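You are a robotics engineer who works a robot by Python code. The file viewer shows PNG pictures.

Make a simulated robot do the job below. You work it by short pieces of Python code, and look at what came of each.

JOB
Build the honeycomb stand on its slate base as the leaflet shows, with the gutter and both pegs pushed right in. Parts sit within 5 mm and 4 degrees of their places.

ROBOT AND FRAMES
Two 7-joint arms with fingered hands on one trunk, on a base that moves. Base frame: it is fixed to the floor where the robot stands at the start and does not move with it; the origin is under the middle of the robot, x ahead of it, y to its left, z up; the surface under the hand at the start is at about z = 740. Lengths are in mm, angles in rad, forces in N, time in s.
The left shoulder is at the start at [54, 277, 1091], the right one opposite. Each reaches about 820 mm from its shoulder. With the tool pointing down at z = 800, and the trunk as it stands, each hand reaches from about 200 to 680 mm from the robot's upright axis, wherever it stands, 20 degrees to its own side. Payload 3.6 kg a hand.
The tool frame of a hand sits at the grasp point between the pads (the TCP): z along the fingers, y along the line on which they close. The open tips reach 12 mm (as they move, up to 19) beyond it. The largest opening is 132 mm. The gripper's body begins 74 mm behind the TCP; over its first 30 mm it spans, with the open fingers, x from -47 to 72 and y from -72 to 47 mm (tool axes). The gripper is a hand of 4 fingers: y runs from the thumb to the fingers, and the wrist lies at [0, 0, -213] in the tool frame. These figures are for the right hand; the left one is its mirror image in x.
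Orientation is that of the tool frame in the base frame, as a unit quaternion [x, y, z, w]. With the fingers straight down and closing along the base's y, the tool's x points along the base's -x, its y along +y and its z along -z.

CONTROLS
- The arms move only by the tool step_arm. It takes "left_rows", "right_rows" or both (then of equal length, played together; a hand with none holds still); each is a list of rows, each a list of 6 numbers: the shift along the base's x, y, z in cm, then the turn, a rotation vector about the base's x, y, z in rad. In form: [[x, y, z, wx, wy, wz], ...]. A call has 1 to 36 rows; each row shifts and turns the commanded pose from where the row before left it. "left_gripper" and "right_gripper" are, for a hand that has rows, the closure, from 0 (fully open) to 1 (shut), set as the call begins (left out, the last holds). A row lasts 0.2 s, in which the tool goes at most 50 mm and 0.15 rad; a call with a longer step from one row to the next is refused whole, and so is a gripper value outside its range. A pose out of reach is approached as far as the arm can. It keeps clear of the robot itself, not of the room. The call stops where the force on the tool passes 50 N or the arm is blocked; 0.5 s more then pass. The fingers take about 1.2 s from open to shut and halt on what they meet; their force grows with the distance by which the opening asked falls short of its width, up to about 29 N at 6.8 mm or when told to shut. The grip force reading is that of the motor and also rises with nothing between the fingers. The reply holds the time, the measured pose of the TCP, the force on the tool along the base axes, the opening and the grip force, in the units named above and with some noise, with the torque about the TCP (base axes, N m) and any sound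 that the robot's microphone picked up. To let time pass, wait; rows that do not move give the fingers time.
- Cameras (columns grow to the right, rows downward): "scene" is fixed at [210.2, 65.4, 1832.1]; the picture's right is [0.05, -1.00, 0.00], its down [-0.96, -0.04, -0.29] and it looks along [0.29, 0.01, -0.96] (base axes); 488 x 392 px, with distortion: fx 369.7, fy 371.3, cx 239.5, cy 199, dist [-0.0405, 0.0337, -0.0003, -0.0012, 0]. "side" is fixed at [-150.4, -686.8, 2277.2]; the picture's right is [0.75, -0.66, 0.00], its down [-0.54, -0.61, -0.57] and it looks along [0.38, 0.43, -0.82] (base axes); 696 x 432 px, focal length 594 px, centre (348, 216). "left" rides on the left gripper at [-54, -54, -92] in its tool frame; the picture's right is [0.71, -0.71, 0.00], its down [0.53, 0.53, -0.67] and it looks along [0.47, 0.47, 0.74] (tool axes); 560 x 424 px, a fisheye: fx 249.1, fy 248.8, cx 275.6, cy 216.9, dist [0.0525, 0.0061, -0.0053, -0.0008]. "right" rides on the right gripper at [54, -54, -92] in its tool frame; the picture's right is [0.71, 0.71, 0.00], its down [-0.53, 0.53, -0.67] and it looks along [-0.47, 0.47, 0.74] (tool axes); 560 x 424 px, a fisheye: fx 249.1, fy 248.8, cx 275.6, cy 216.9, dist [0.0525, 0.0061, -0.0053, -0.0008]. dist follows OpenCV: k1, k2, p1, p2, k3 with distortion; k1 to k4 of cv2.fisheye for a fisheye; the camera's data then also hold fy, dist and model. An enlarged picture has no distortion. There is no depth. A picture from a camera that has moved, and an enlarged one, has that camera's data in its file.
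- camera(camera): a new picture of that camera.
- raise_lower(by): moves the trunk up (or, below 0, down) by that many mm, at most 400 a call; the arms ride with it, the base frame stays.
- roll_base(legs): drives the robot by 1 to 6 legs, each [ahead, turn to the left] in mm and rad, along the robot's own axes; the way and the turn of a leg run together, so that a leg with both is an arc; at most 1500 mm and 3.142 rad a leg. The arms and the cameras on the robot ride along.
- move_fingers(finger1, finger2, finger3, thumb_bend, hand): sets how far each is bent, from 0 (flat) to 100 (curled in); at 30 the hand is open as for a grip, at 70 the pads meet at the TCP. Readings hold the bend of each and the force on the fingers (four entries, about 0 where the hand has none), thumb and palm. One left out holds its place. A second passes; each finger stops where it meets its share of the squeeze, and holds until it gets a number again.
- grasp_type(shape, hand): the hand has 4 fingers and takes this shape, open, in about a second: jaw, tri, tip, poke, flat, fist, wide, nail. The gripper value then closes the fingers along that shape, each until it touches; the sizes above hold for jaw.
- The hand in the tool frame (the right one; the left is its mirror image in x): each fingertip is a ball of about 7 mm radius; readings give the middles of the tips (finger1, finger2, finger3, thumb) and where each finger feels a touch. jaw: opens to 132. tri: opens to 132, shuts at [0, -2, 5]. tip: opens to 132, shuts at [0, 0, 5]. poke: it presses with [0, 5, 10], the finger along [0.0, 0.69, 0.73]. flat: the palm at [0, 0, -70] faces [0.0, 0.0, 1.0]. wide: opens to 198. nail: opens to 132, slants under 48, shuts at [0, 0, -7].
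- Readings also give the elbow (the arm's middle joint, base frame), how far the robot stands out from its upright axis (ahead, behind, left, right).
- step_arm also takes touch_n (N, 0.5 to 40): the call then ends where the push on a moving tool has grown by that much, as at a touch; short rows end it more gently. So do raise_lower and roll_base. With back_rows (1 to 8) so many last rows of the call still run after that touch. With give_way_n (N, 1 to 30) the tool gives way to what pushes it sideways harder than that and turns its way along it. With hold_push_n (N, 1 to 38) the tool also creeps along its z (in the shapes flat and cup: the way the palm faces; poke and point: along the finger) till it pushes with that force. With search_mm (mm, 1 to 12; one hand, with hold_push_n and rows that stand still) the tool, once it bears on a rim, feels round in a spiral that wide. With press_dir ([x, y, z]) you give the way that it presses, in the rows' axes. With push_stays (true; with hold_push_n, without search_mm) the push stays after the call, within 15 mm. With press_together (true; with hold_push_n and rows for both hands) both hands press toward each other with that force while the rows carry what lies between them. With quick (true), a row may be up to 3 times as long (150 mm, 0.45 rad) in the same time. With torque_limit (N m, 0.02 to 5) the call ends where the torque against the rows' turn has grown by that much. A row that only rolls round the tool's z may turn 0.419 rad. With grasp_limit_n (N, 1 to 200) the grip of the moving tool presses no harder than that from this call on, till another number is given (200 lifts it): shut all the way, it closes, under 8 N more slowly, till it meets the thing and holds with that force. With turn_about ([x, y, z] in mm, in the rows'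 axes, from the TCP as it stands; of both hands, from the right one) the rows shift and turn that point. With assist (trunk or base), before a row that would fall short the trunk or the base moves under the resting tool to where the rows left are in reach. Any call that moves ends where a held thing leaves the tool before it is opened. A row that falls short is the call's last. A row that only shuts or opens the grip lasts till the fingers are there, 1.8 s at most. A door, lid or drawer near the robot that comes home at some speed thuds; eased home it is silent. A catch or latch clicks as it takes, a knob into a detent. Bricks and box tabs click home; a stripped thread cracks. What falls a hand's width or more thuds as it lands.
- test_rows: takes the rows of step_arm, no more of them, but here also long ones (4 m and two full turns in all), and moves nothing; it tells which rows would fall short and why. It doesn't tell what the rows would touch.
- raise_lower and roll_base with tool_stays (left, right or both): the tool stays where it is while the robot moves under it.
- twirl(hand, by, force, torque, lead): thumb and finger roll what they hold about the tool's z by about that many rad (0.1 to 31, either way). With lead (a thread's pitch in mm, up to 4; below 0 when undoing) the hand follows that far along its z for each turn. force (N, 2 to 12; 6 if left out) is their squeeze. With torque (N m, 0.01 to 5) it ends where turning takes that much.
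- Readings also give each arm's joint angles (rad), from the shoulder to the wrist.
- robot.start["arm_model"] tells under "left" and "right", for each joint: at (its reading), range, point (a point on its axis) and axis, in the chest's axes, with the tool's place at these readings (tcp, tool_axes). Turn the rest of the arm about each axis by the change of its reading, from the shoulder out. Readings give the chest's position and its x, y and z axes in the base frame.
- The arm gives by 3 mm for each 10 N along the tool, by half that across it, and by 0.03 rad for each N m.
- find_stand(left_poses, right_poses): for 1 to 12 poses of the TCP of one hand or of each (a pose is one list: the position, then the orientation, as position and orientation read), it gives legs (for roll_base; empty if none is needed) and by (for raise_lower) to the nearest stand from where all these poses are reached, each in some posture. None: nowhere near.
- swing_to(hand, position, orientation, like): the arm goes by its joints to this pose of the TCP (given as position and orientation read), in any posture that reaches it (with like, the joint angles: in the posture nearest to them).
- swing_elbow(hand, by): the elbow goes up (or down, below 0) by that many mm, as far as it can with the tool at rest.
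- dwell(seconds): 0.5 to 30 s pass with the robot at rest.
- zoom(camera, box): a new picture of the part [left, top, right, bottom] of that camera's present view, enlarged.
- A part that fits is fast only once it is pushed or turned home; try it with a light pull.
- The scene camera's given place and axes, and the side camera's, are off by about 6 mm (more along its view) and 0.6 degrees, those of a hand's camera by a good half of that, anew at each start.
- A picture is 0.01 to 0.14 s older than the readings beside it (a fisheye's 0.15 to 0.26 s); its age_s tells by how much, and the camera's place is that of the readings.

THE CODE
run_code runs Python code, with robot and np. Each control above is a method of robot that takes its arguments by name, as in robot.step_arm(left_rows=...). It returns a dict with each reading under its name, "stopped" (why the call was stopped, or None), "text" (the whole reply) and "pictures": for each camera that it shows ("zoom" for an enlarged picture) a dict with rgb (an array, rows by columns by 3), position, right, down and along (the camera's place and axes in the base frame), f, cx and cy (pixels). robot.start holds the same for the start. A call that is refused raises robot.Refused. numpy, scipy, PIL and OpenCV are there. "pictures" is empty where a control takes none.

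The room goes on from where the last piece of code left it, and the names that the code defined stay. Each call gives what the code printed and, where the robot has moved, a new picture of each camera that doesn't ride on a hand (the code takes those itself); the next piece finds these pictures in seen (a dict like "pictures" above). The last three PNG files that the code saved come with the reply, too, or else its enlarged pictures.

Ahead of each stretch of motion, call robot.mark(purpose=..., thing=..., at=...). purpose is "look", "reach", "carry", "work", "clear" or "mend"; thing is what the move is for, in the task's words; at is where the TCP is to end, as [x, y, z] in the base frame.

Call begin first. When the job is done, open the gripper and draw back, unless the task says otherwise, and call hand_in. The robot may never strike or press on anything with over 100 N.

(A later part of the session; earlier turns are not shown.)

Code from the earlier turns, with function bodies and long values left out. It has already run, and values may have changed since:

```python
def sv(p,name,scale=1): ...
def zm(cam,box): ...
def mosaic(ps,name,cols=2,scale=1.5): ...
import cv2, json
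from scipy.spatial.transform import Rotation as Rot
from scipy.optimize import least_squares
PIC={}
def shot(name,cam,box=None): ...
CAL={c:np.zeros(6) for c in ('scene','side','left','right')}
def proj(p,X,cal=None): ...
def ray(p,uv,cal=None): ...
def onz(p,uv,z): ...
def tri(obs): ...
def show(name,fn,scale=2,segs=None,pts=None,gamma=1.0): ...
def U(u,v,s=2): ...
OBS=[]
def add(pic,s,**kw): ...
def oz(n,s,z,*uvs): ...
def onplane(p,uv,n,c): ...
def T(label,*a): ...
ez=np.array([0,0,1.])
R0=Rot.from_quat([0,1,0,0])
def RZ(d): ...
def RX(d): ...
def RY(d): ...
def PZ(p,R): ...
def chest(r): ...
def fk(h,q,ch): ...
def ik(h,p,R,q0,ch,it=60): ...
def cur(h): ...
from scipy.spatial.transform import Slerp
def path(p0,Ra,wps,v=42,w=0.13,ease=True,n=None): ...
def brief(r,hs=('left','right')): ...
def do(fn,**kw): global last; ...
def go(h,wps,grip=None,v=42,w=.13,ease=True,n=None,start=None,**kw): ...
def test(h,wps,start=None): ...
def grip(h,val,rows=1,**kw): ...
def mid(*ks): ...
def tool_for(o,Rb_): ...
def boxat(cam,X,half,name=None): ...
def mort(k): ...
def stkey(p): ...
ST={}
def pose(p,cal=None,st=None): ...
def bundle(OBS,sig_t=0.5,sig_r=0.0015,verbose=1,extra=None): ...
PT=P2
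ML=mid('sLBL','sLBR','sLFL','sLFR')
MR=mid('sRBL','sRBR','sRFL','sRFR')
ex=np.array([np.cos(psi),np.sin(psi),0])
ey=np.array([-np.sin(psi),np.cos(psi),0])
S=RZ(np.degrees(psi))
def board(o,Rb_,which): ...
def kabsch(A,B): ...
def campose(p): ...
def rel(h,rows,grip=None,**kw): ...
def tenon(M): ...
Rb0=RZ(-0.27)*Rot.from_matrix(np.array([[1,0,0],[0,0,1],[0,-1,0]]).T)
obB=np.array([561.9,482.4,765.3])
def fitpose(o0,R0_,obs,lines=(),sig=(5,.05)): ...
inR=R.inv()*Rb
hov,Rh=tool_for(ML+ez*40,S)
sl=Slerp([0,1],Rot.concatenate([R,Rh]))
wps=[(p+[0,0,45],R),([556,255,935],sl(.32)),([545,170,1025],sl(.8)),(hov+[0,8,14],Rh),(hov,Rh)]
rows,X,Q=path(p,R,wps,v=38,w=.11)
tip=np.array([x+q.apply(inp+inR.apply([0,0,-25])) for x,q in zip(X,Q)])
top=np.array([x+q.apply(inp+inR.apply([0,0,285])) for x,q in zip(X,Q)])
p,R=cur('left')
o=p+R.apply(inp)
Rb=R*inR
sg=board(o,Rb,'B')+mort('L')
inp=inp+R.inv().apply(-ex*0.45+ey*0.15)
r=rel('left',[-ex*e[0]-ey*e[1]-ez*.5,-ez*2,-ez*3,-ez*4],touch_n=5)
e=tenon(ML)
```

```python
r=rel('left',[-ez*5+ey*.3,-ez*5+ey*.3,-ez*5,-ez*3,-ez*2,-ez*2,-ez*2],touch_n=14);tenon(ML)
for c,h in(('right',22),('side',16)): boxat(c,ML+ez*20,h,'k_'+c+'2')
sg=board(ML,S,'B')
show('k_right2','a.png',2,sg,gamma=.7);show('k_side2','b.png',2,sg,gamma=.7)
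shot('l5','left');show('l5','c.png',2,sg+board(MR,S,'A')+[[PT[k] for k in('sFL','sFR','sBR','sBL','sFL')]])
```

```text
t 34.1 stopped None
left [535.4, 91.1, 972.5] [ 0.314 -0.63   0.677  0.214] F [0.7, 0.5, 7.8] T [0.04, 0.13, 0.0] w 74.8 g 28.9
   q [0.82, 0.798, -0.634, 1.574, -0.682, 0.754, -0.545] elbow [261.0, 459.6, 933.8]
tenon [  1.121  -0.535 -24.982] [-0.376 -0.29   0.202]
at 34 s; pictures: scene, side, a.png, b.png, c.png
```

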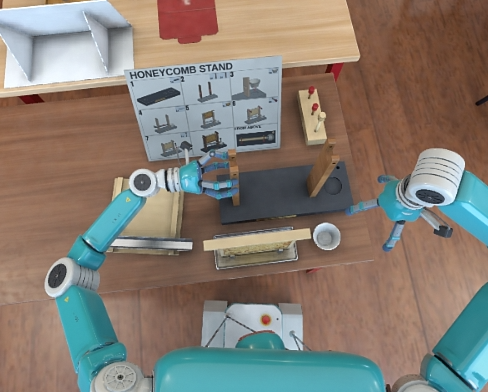

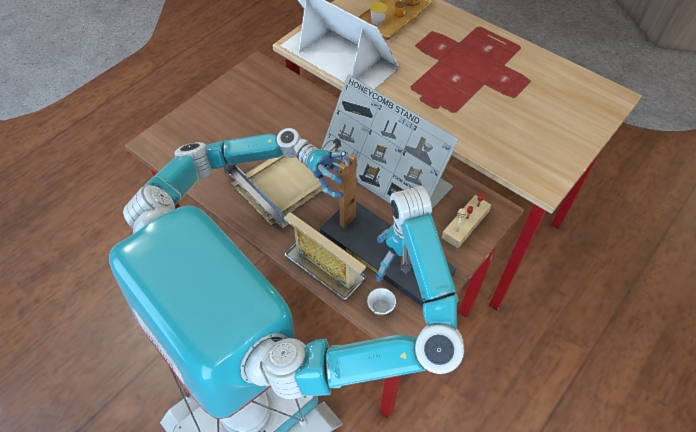

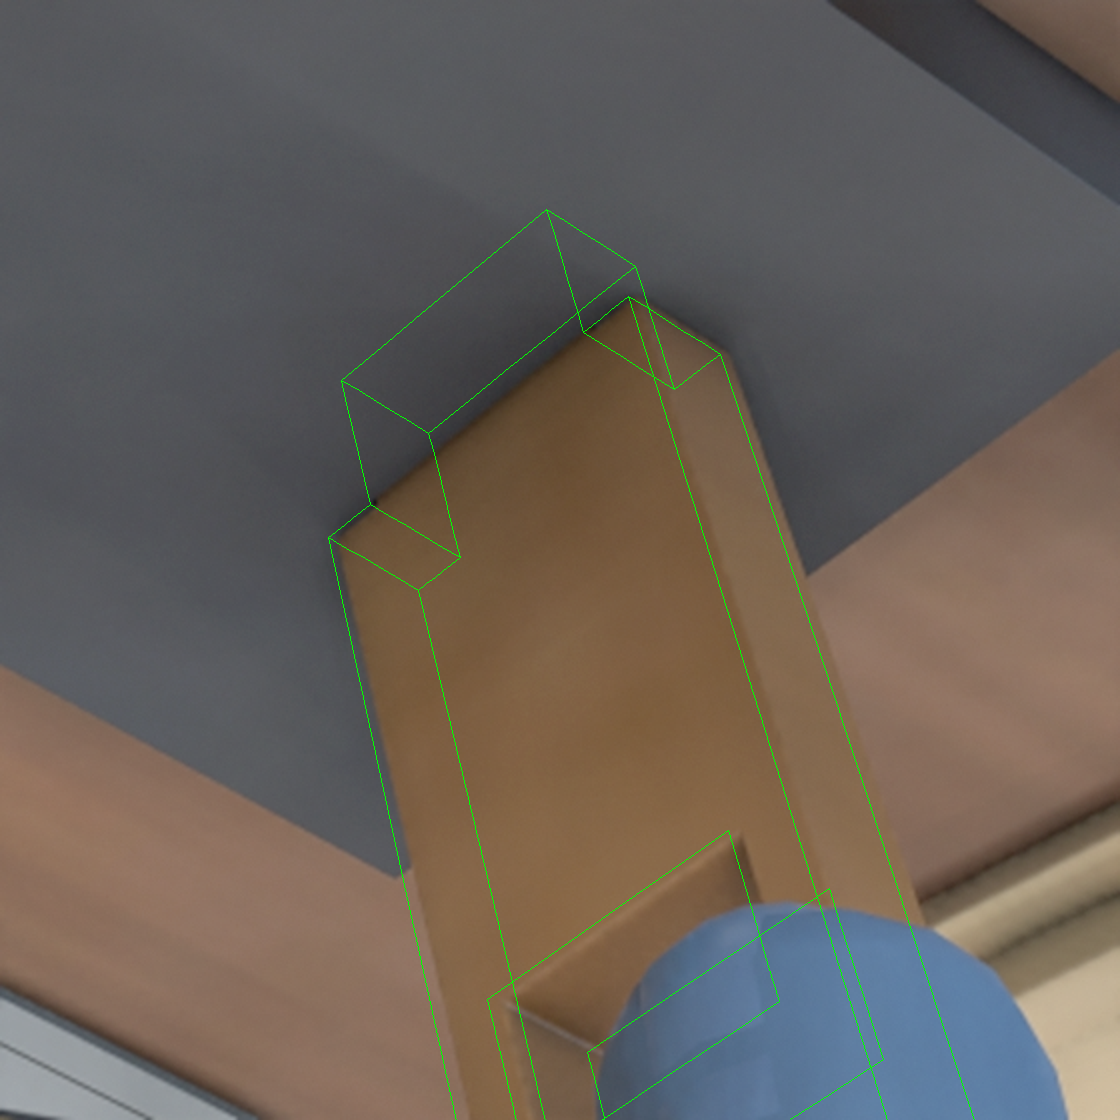

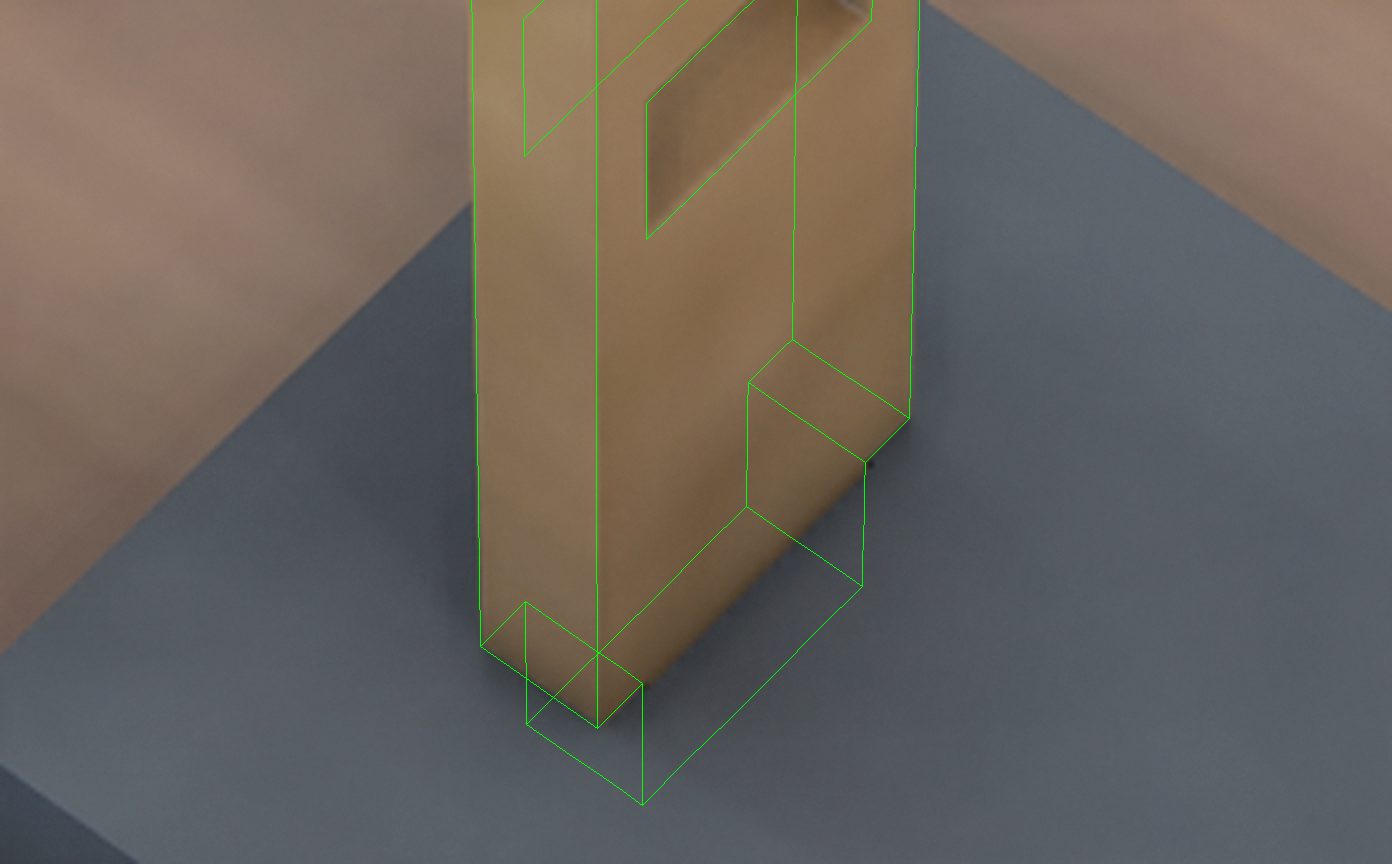

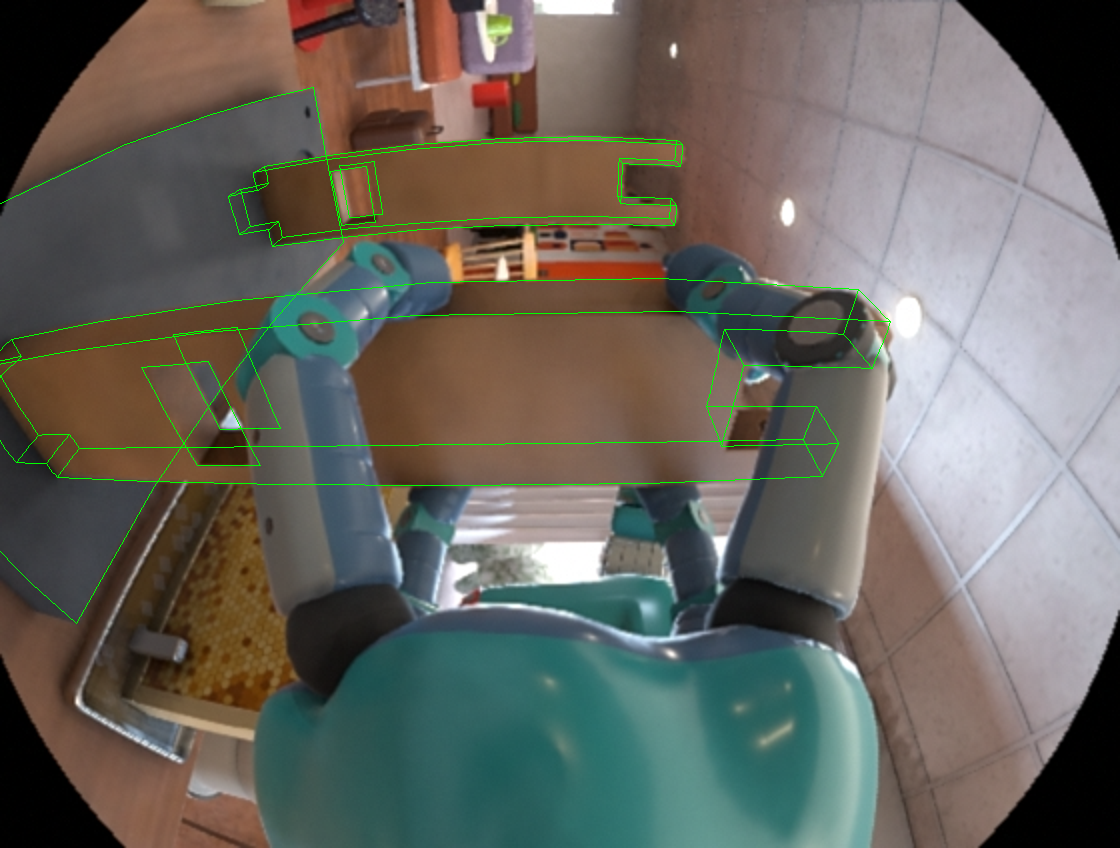

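```python
g1=T('gut tip far top',('l_f',2,799,571),('sc_g',3,876,929))
g2=T('gut tip near top',('l_f',2,907,697),('sc_g',3,866,1069))
T('gut tip far bot',('l_f',2,819,584),('sc_g',3,880,965),('sd_rk',2,769,727))
T('gut tip near bot',('l_f',2,881,655),('sc_g',3,875,1048),('sd_rk',2,724,757))
T('plate top near',('l_t',2,776,912),('sc_t',3,30,943),('sd_rk',2,208,231))
T('plate top far',('sc_t',3,73,660),('sd_rk',2,306,171))
T('plate bot near',('l_t',2,814,819),('sc_t',3,122,977),('sd_rk',2,223,291))
T('plate bot far',('l_t',2,651,713),('sc_t',3,163,704))
T('gut root near top',('l_t',2,783,835),('sc_t',3,101,933),('sd_rk',2,233,264))
T('gut root far top',('l_t',2,658,753),('sc_t',3,134,718))
def circ(c,r,R=None,n=32):
    a=np.linspace(0,2*np.pi,n+1);P=np.c_[r*np.cos(a),r*np.sin(a),0*a]
    return np.asarray(c)+(P if R is None else R.apply(P))
def edgefit(model,x0,pics,w=6,iters=4,sig=None,pol=0):
    """model(x)-> list of polylines; snaps to strongest edge along normals"""
    x=np.array(x0,float)
    for it in range(iters):
        tg=[]
        for n in pics:
            p=PIC[n];im=cv2.GaussianBlur(p['rgb'].astype(np.float32),(0,0),1.0);H,W=im.shape[:2]
            for li,l in enumerate(model(x)):
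                uv=proj(p,l);t=np.gradient(uv,axis=0);nn=np.c_[-t[:,1],t[:,0]];nn/=np.linalg.norm(nn,axis=1)[:,None]
                s=np.arange(-w,w+.01,.25)
                for k in range(len(uv)):
                    q=uv[k]+s[:,None]*nn[k]
                    if q.min()<1 or q[:,0].max()>W-2 or q[:,1].max()>H-2: continue
                    v=cv2.remap(im,q[None,:,0].astype(np.float32),q[None,:,1].astype(np.float32),cv2.INTER_LINEAR)[0]
                    g=np.linalg.norm(v[4:]-v[:-4],axis=1);j=g.argmax()
                    if g[j]>4: tg.append((n,li,k,q[j+2],nn[k]))
        def res(x_):
            M=model(x_);UV={(n,li):proj(PIC[n],M[li]) for n in pics for li in range(len(M))}
            r=[(UV[(n,li)][k]-q)@nn for n,li,k,q,nn in tg]
            return np.r_[r,(x_-x0)/sig] if sig is not None else np.array(r)
        s_=least_squares(res,x,loss='cauchy',f_scale=.7);x=s_.x;w=max(2,w*.6)
    print('edgefit',x.round(2),'n',len(tg),'med',np.median(np.abs(res(x))).round(2));return x
b=T('bowl rim',('sc_b',2,691,298),('sd_b',2,879,1458-864),('r_sl',2,608,279))
xb=edgefit(lambda x:[circ(x[:3],x[3])],[*b,40],['sc_b','sd_b','r_sl'])
boxat('right',MR-ey*68,30,'rec');boxat('scene',MR-ey*68,16,'rec2')
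xr=edgefit(lambda x:[circ([x[0],x[1],771.6],x[2])],[*(MR-ey*68.5)[:2],28.7],['rec','rec2','sc_sl'])
print(S.inv().apply(np.r_[xr[:2],771.6]-MR))
show('sd_b','a.png',2,[circ(xb[:3],xb[3]),circ([xb[0],xb[1],741.6],27)]);show('rec','b.png',2,[circ([xr[0],xr[1],771.6],xr[2]),circ([xr[0],xr[1],765.6],xr[2])],gamma=.7)
show('h_l2','c.png',2,[circ(xb[:3],xb[3]),circ([xb[0],xb[1],741.6],27)])
```

```text
gut tip far top [405.4 204.5 768.5] [0.3, 0.3]
gut tip near top [370.5 204.4 770.1] [0.4, 0.4]
gut tip far bot [398.4 204.6 756.8] [0.4, 0.4, 0.1]
gut tip near bot [377.9 204.4 757.5] [0.4, 0.6, 0.2]
plate top near [366.7 500.1 791.6] [0.3, 0.3, 0.2]
plate top far [411.5 500.2 791.5] [0.3, 0.3]
plate bot near [366.5 499.5 756.8] [0.5, 0.6, 0.6]
plate bot far [411.8 499.1 756.9] [0.4, 0.4]
gut root near top [372.3 498.7 768.9] [0.5, 0.5, 0.0]
gut root far top [406.9 498.2 769. ] [0.0, 0.0]
bowl rim [ 425.  -186.3  778.7] [0.6, 0.8, 1.3]
edgefit [ 425.73 -185.55  779.36   39.83] n 99 med 0.2
edgefit [ 582.62 -210.2    28.47] n 95 med 0.45
[ -0.186 -67.842  -0.03 ]
at 34 s; pictures: a.png, b.png, c.png
```

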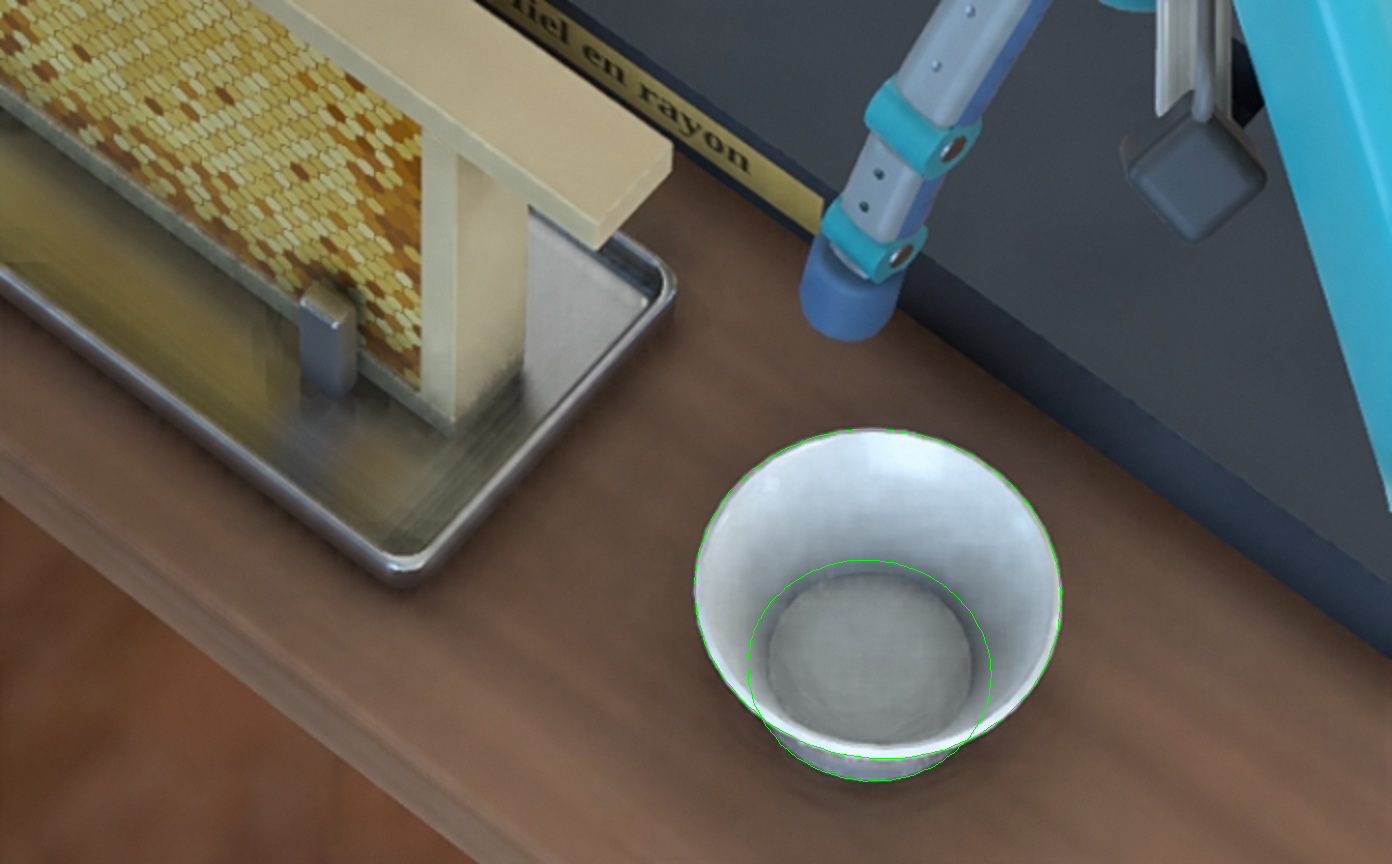

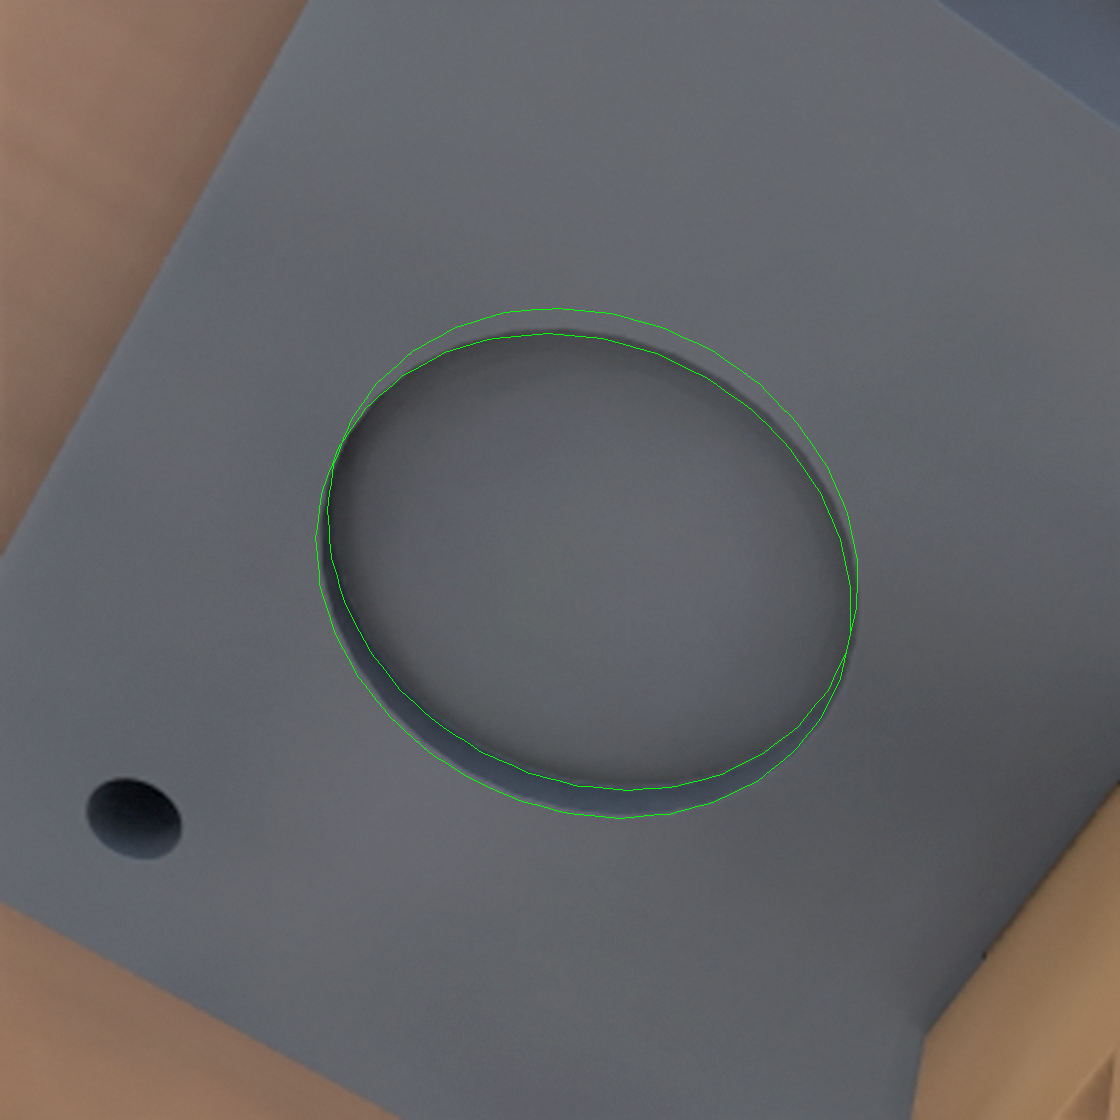

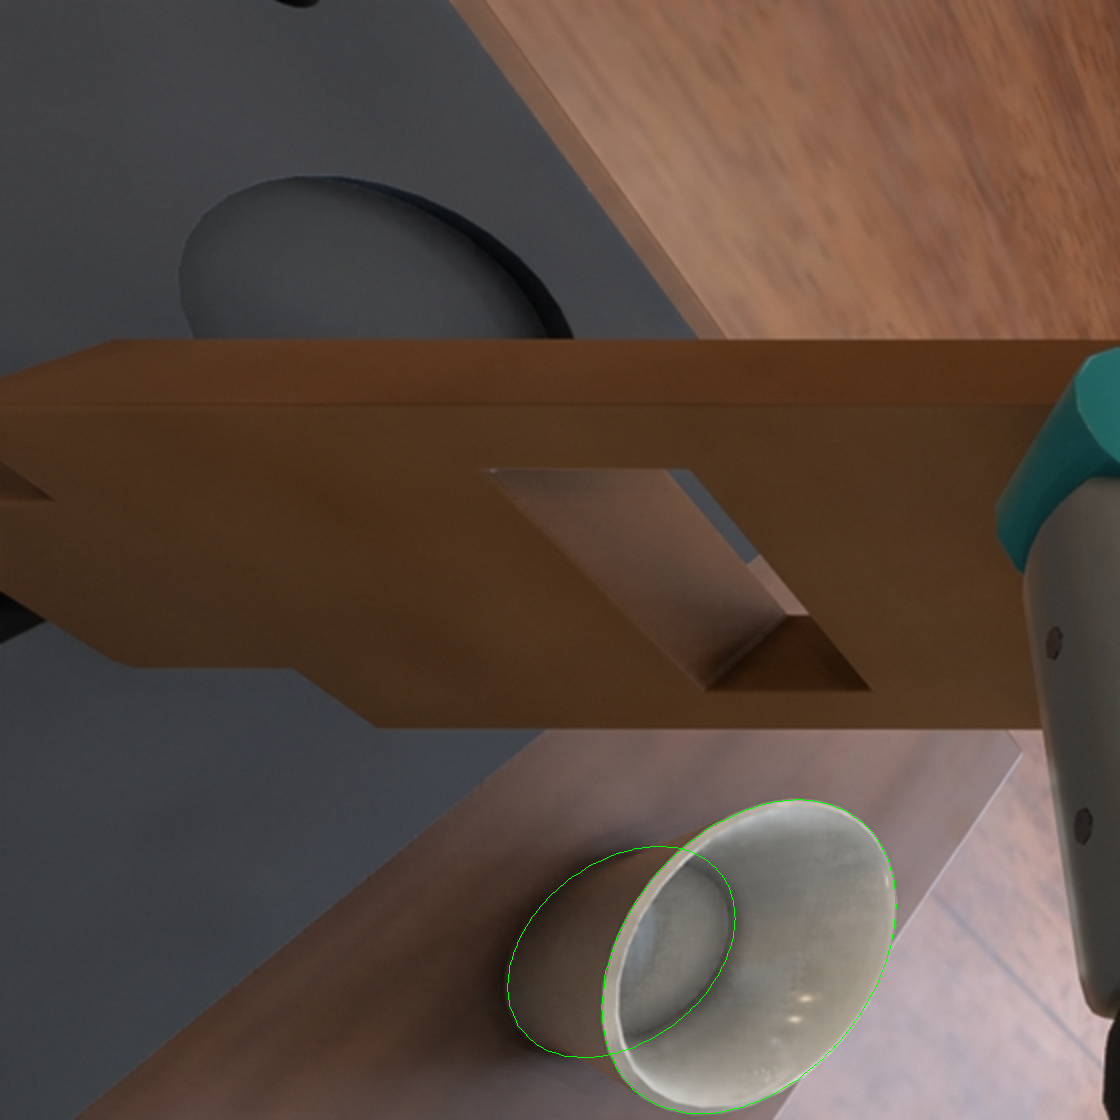

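```python
BW=np.array([425.7,-185.6,779.4]);RC=np.array([582.6,-210.2,771.6])
robot.mark(purpose='clear',thing='left upright',at=(cur('left')[0]+ey*50).round(1).tolist())
r=grip('left',0.17)
def both(lw,rw,lg=None,rg=None,v=42,w=.12,tail=0,**kw):
    a=path(*cur('left'),lw,v,w)[0];b=path(*cur('right'),rw,v,w)[0];n=max(len(a),len(b))
    a=path(*cur('left'),lw,v,w,n=n)[0];b=path(*cur('right'),rw,v,w,n=n)[0];n=max(len(a),len(b))+tail
    a+=[[0]*6]*(n-len(a));b+=[[0]*6]*(n-len(b));k={}
    if lg is not None:k['left_gripper']=lg
    if rg is not None:k['right_gripper']=rg
    r=do('step_arm',left_rows=a,right_rows=b,**k,**kw);brief(r);return r
Rgut=RZ(-0.27)*RX(-25)*RZ(90)*R0
Rbowl=S*RX(5)*RZ(45)*R0; print(Rbowl.apply([0,0,1]),Rbowl.apply([54,-54,-92]),Rgut.apply([-54,-54,-92]))
gp=np.array([389.4,487.5,767.5])-Rgut.apply([0,0,5])
p,R=cur('left');sl=Slerp([0,1],Rot.concatenate([R,Rgut]))
lw=[(p+ey*55+ez*4,R),([460,320,955],sl(.5)),(gp+[0,0,85],Rgut)]
bp=BW-ez*7.5-Rbowl.apply([0,0,5])
rw=[([424,-215,940],Slerp([0,1],Rot.concatenate([cur('right')[1],Rbowl]))(.75)),(bp+[0,-4,62],Rbowl)]
test('left',lw+[(gp,Rgut)]);test('right',rw+[(bp,Rbowl),(bp+ez*60,Rbowl),(RC+ez*60,Rbowl),(RC+ez*28,Rbowl)])
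robot.mark(purpose='reach',thing='bowl (right hand) and gutter (left hand)',at=bp.round(1).tolist())
r=both(lw,rw,rg=0.17,tail=2)
shot('r1','right');show('r1','a.png',2,[circ(BW,39.8),circ(RC,28.5)]+board(MR,S,'A'))
shot('l6','left');show('l6','b.png',2)
```

```text
t 36.5 stopped None
left [535.7, 91.0, 972.7] [ 0.315 -0.63   0.677  0.214] F [-0.7, -0.4, 0.3] T [0.02, 0.04, 0.01] w 107.9 g 0.0
   q [0.822, 0.799, -0.634, 1.576, -0.682, 0.752, -0.541] elbow [260.9, 459.4, 934.9]
  tips [[-62.0, -0.3, 4.7], [0.0, 62.4, 5.0], [62.0, 0.2, 5.0], [0.5, -62.5, 4.3]] [37.0, 37.0, 37.0, 38.0] [0.0, 0.0, 0.0, 0.0, 0.0, 0.1]
[-0.013  0.086 -0.996] [ 12.905 -83.099  84.994] [54.413 87.566 60.559]
every row is in reach
left fingertips at the last pose, as now bent (base frame): [[388.0, 544.0, 737.0], [326.0, 488.0, 763.0], [388.0, 431.0, 789.0], [450.0, 487.0, 762.0]]
every row is in reach
right fingertips at the last pose, as now bent (base frame): [[539.0, -268.0, 792.0], [523.0, -168.0, 801.0], [624.0, -152.0, 801.0], [640.0, -253.0, 792.0]]
t 40.5 stopped None
left [385.5, 490.9, 851.8] [-0.688  0.693 -0.15  -0.155] F [0.3, 0.4, 0.2] T [0.0, 0.0, 0.01] w 108.0 g 0.1
   q [0.614, 1.714, -0.78, 1.632, -0.967, 1.292, -0.003] elbow [106.8, 586.7, 1116.4]
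right [423.2, -191.8, 841.5] [-0.45   0.892  0.042  0.013] F [-0.5, -0.6, -0.4] T [0.03, 0.02, -0.02] w 109.6 g 0.0
   q [1.272, 1.002, -1.14, 1.974, 1.536, -1.492, -1.288] elbow [301.0, -470.2, 1058.7]
at 41 s; pictures: scene, side, a.png, b.png
```

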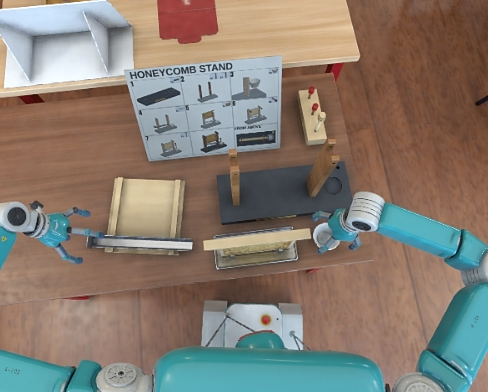

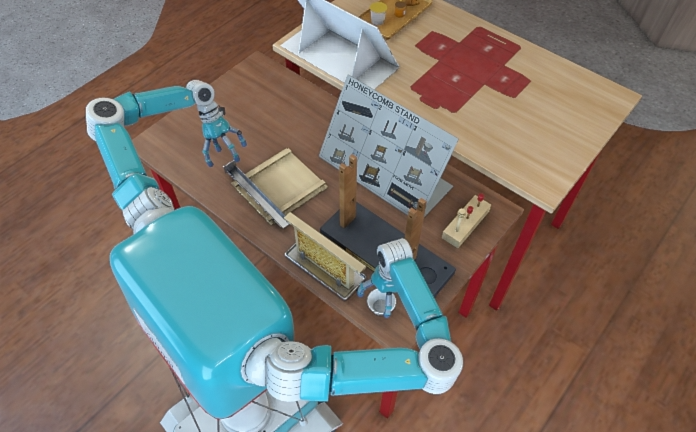

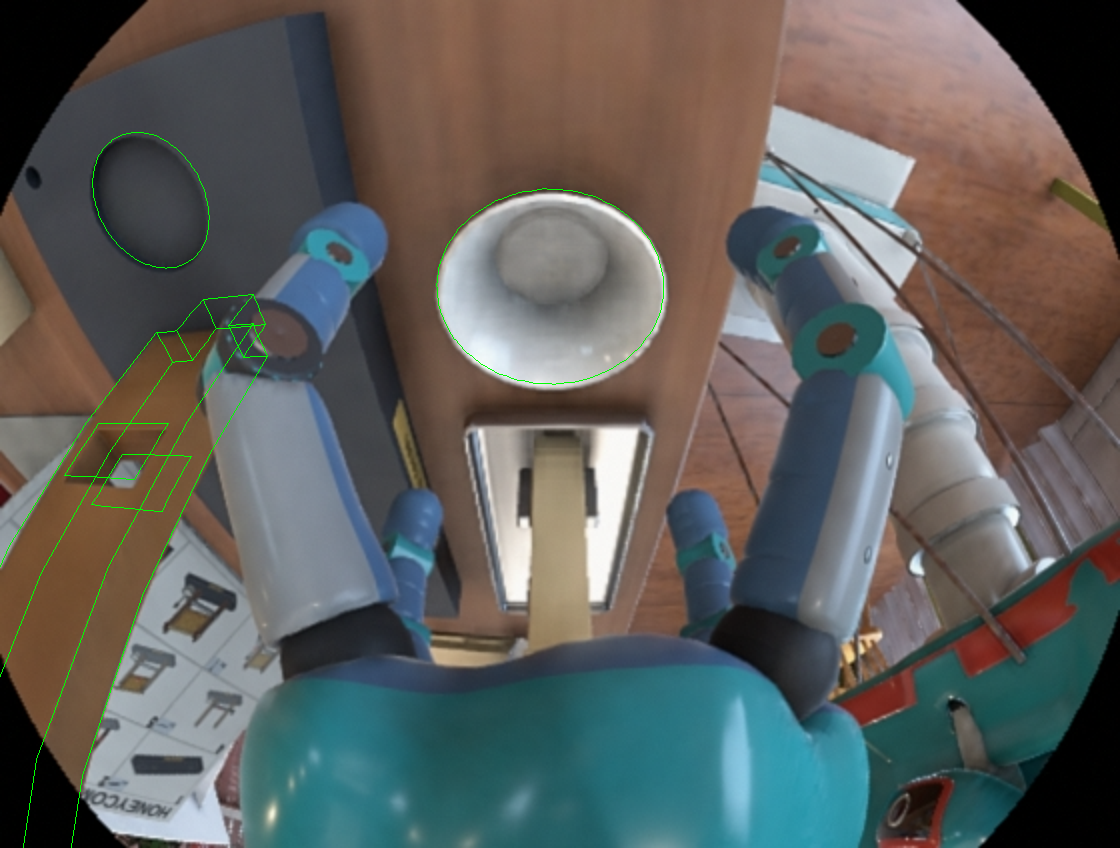

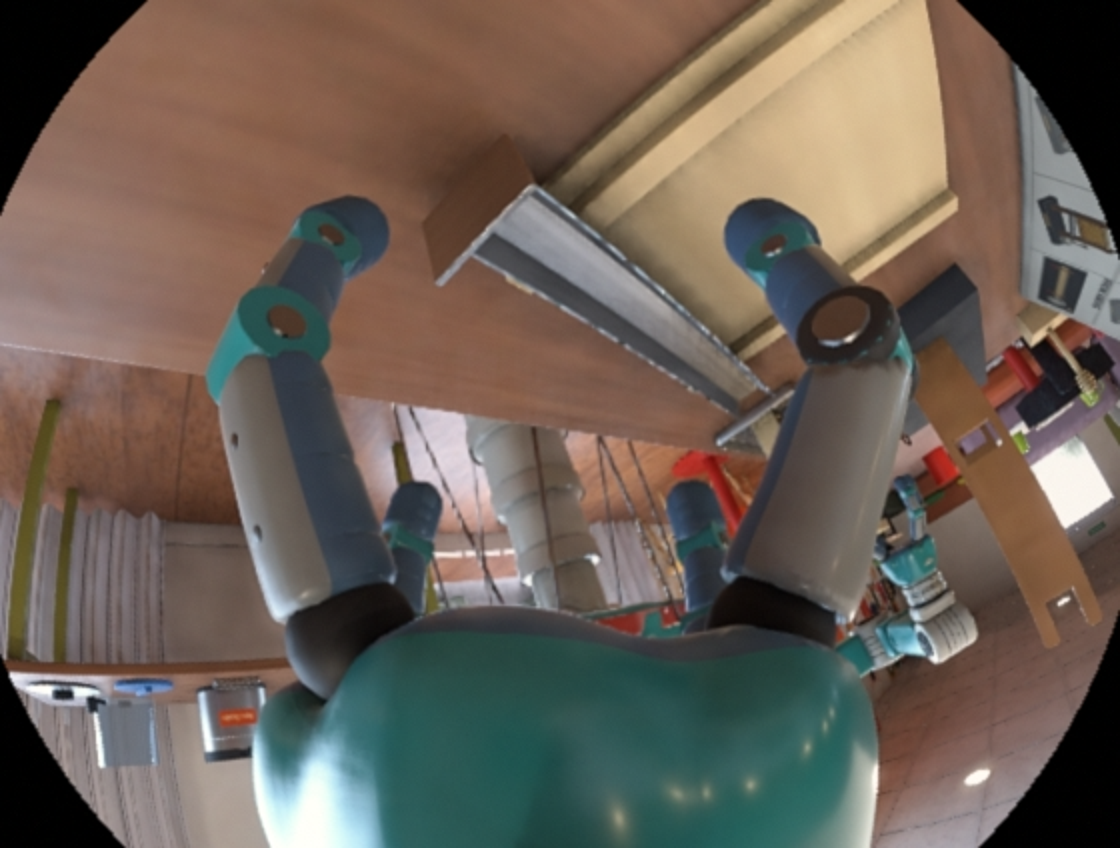

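```python
shot('r1a','right',[5,0,185,150]);shot('r1b','right',[10,150,130,270]);shot('r1c','right',[200,70,350,220])
shot('l6a','left',[200,55,400,235]);shot('l6b','left',[440,125,560,335])
pp=[PT[k] for k in('sFR','sD','sBR')]
mosaic([show('r1a',None,1.5,[circ(RC,28.5)],pp,gamma=.7),show('r1b',None,1.5,board(MR,S,'A'),gamma=.7)],'a.png',2,1)
show('l6a','b.png',2,None,[g1,g2],gamma=.8);show('l6b','c.png',2,board(ML,S,'B'),[PT['sBL']])
```

```text
at 41 s; pictures: a.png, b.png, c.png
```

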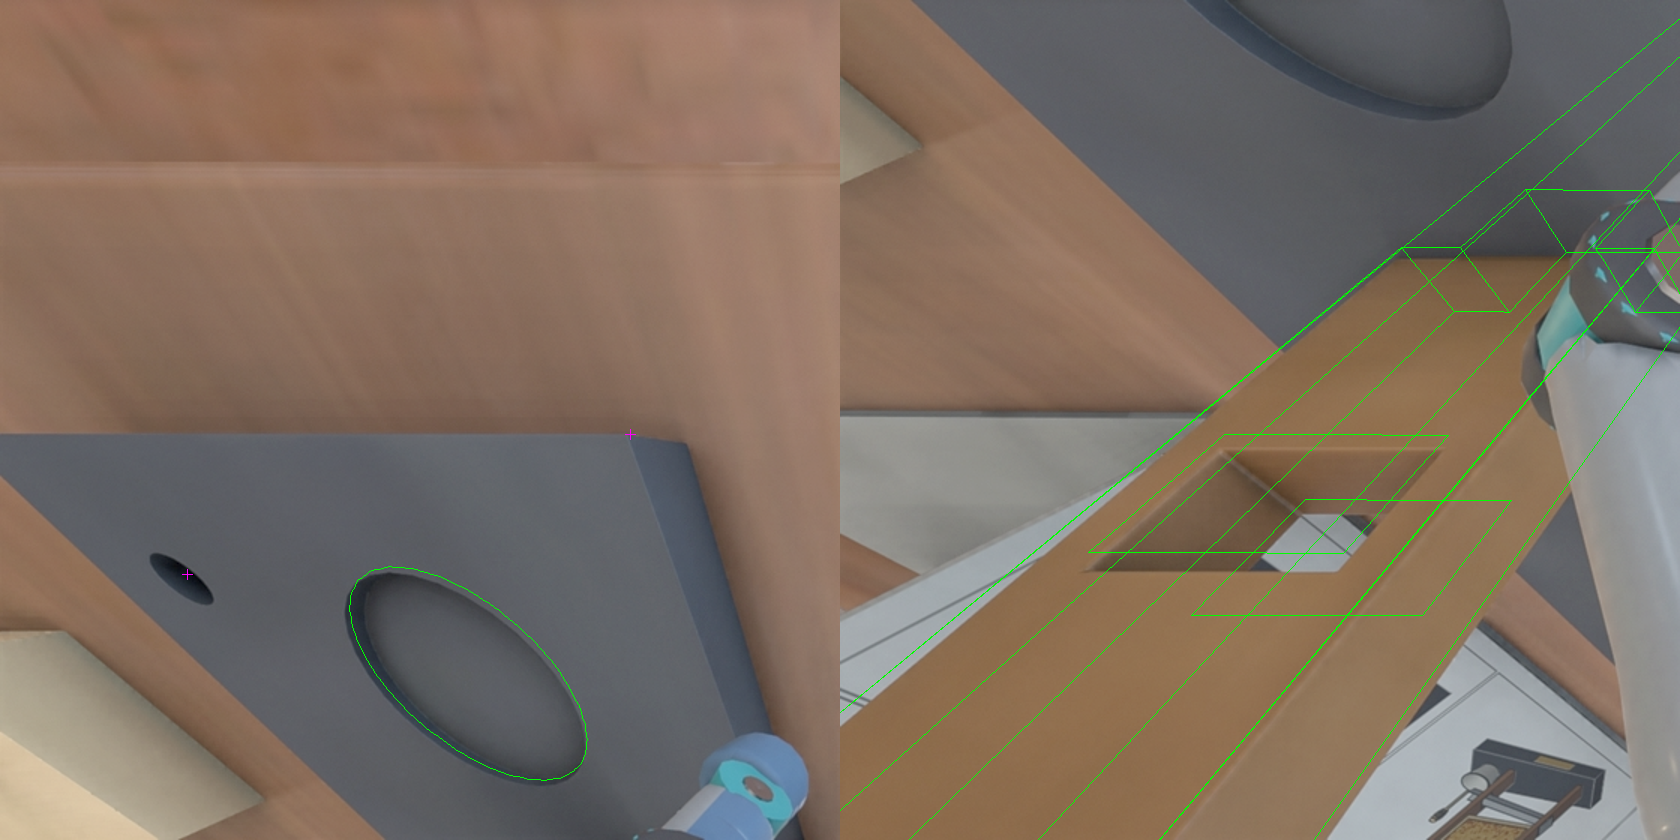

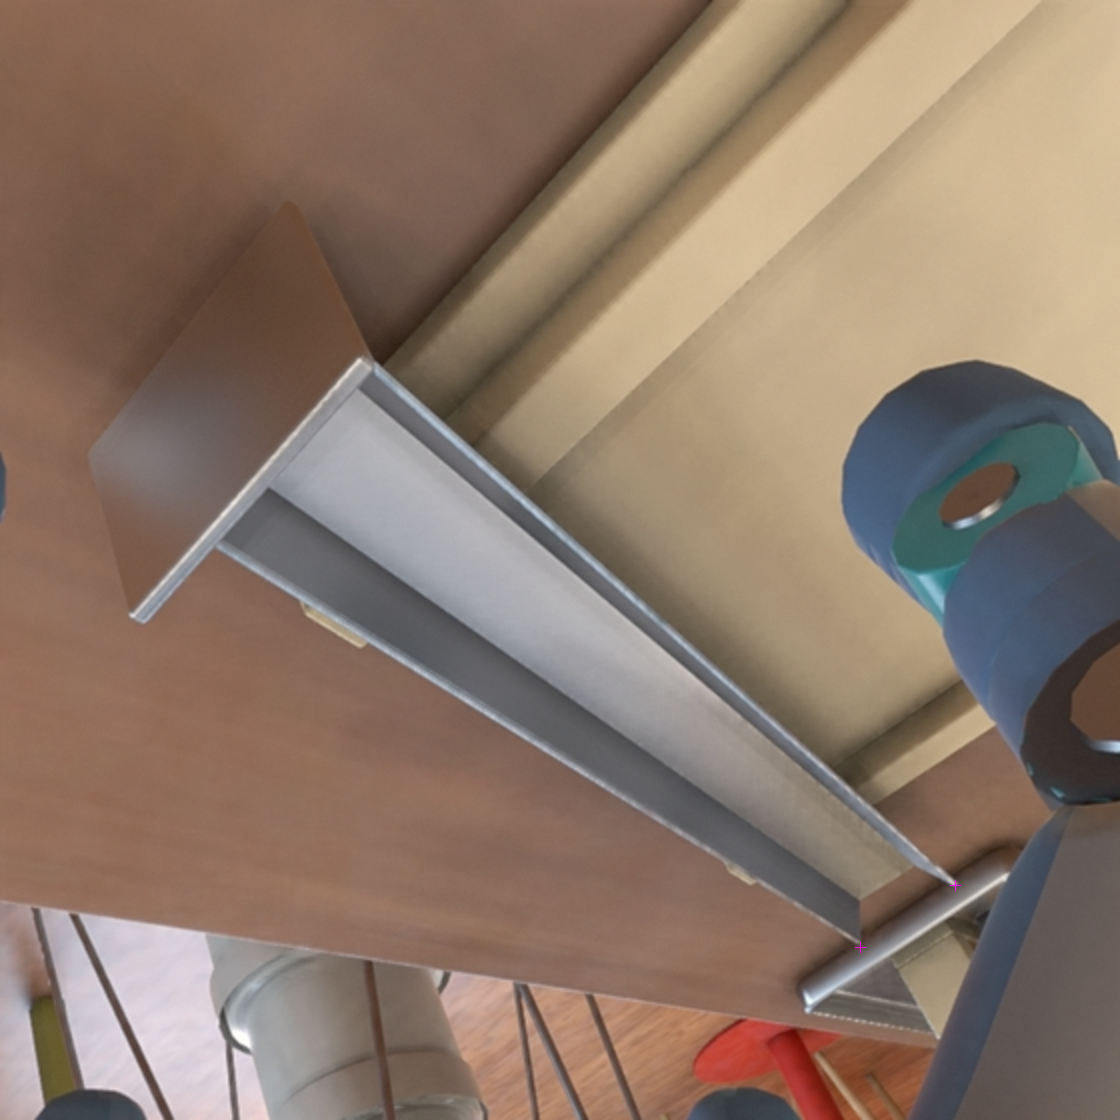

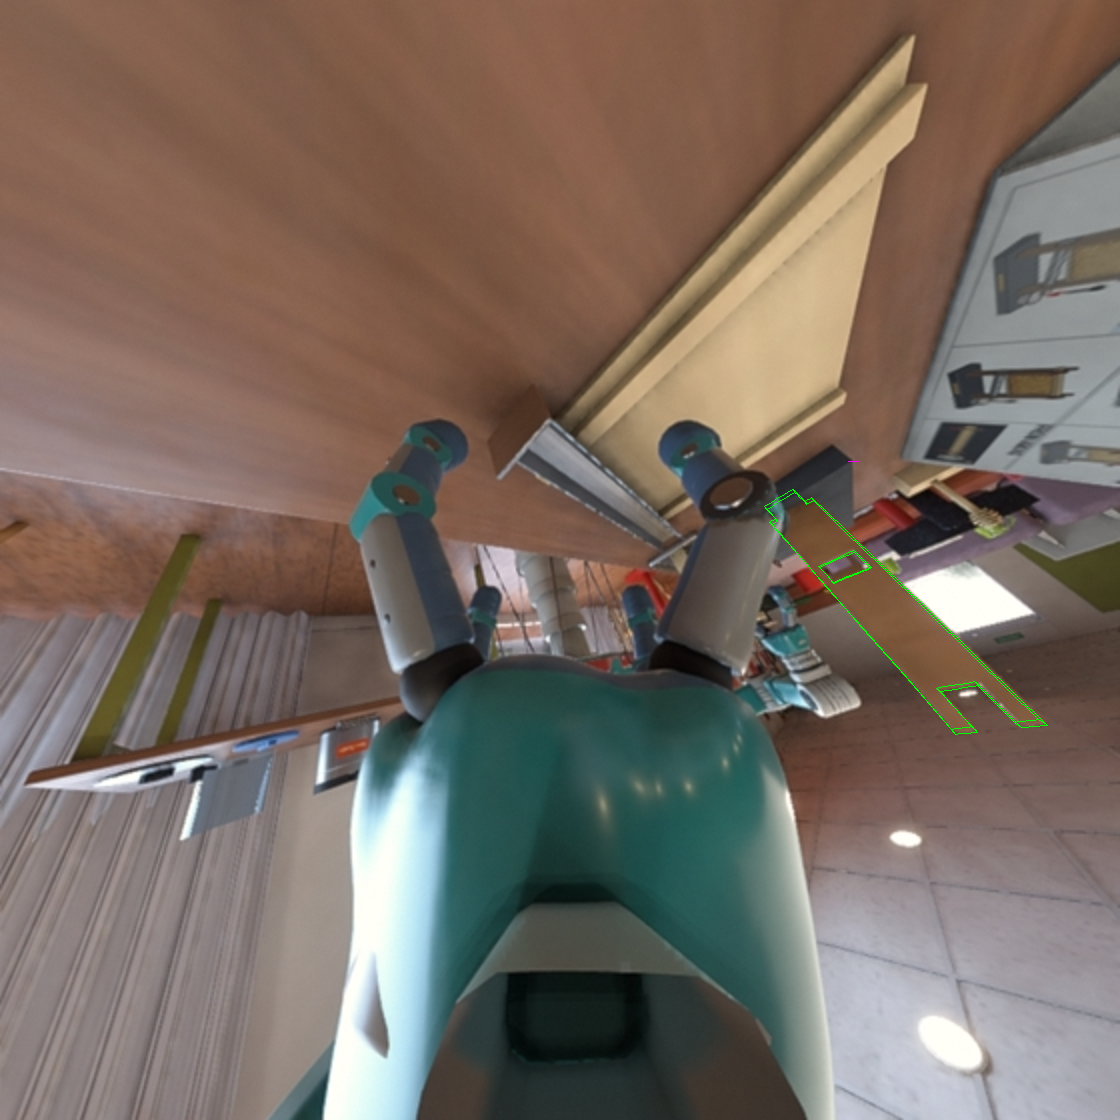

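```python
RO=[(o_[1],o_[2],PT[o_[0]]) for o_ in OBS if PIC[o_[1]]['cam']=='right' and o_[0] in PT and o_[0]!='sFR']
FRc=PT['sBR']+PT['sFL']-PT['sBL']
RO+=[('r1a',U(631,434,1.5),FRc),('r_sl',U(265,286),FRc),('r1a',U(182,579,1.5),PT['sD'])]
RO+=[('r1b',U(u,v,1.5),MR+S.apply(m)) for u,v,m in [(556,259,(27.8,-8.7,0)),(379,448,(19.3,-8.7,57.8)),(241,573,(19.3,-8.7,83)),(605,449,(-19.3,-8.7,57.8))]]
for k in list(ST):
    if k[0]=='right': del ST[k]
def refit(cam,RO):
    def res(x):
        c=dict(CAL);c[cam]=x*np.array([.01]*3+[1]*3)
        return np.r_[np.concatenate([(proj(PIC[n],X,c)[0]-uv)/PIC[n]['f']*np.linalg.norm(X-PIC[n]['position'])/.3 for n,uv,X in RO]),x[:3]/.4,x[3:]/np.array([2.5,2.5,5])]
    s=least_squares(res,CAL[cam]/np.array([.01]*3+[1]*3),loss='soft_l1');print(s.x,(res(s.x)[:-6]*.3).round(1));CAL[cam]=s.x*np.array([.01]*3+[1]*3)
refit('right',RO)
print(edgefit(lambda x:[circ([x[0],x[1],779.4],39.8)],BW[:2],['r1c']))
robot.mark(purpose='reach',thing='bowl',at=bp.round(1).tolist())
r=go('right',[(bp,Rbowl)],v=22)
r=grip('right',1.0,grasp_limit_n=12)
shot('r2','right',[150,70,400,320]);show('r2','a.png',2,[circ(BW,39.8)])
boxat('side',BW,25,'s');show('s','b.png',2,[circ(BW,39.8)])
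```

```text
[-0.4    0.093 -0.649 -1.295 -3.411 -3.167] [-0.8  0.3 -0.4  0.7  0.8  0.7  0.1 -0.2  0.1 -0.   0.4  1.2 -0.2  0.1 -0.5 -0.   0.  -0.5  0.5  0.1  0.2 -0.2 -0.4 -0.2 -0.1 -0.   0.4  1.6 -0.   0.1  0.
 -0.   0.1  0.1 -0.   0.  -0.  -0.3  0.  -0.5 -3.1  0.4 -1.1  0.3 -1.4 -0.1  0.5 -1.   0.3 -0.   0.7 -1.   0.1 -0. ]
edgefit [ 425.28 -185.77] n 33 med 0.25
[ 425.278 -185.767]
t 41.9 stopped None
right [427.1, -183.6, 775.3] [-0.455  0.889  0.041  0.016] F [-0.9, 0.6, 1.0] T [0.01, -0.06, 0.04] w 109.6 g 0.1
   q [1.175, 0.929, -1.211, 1.915, 1.393, -1.401, -1.309] elbow [300.2, -462.1, 1023.7]
t 44.4 stopped None
right [427.3, -183.3, 775.8] [-0.454  0.89   0.041  0.016] F [-0.2, -0.1, -0.3] T [-0.02, -0.04, 0.01] w 66.6 g 12.2
   q [1.176, 0.929, -1.21, 1.913, 1.395, -1.401, -1.311] elbow [300.2, -462.1, 1023.7]
  tips [[41.7, 0.1, 6.0], [0.3, 39.2, 5.1], [-36.4, -0.1, 5.3], [-0.1, -40.2, 4.3]] [49.0, 50.0, 52.0, 49.0] [9.4, 10.1, 9.1, 0.0, 8.5, 0.0]
at 44 s; pictures: scene, side, a.png, b.png
```

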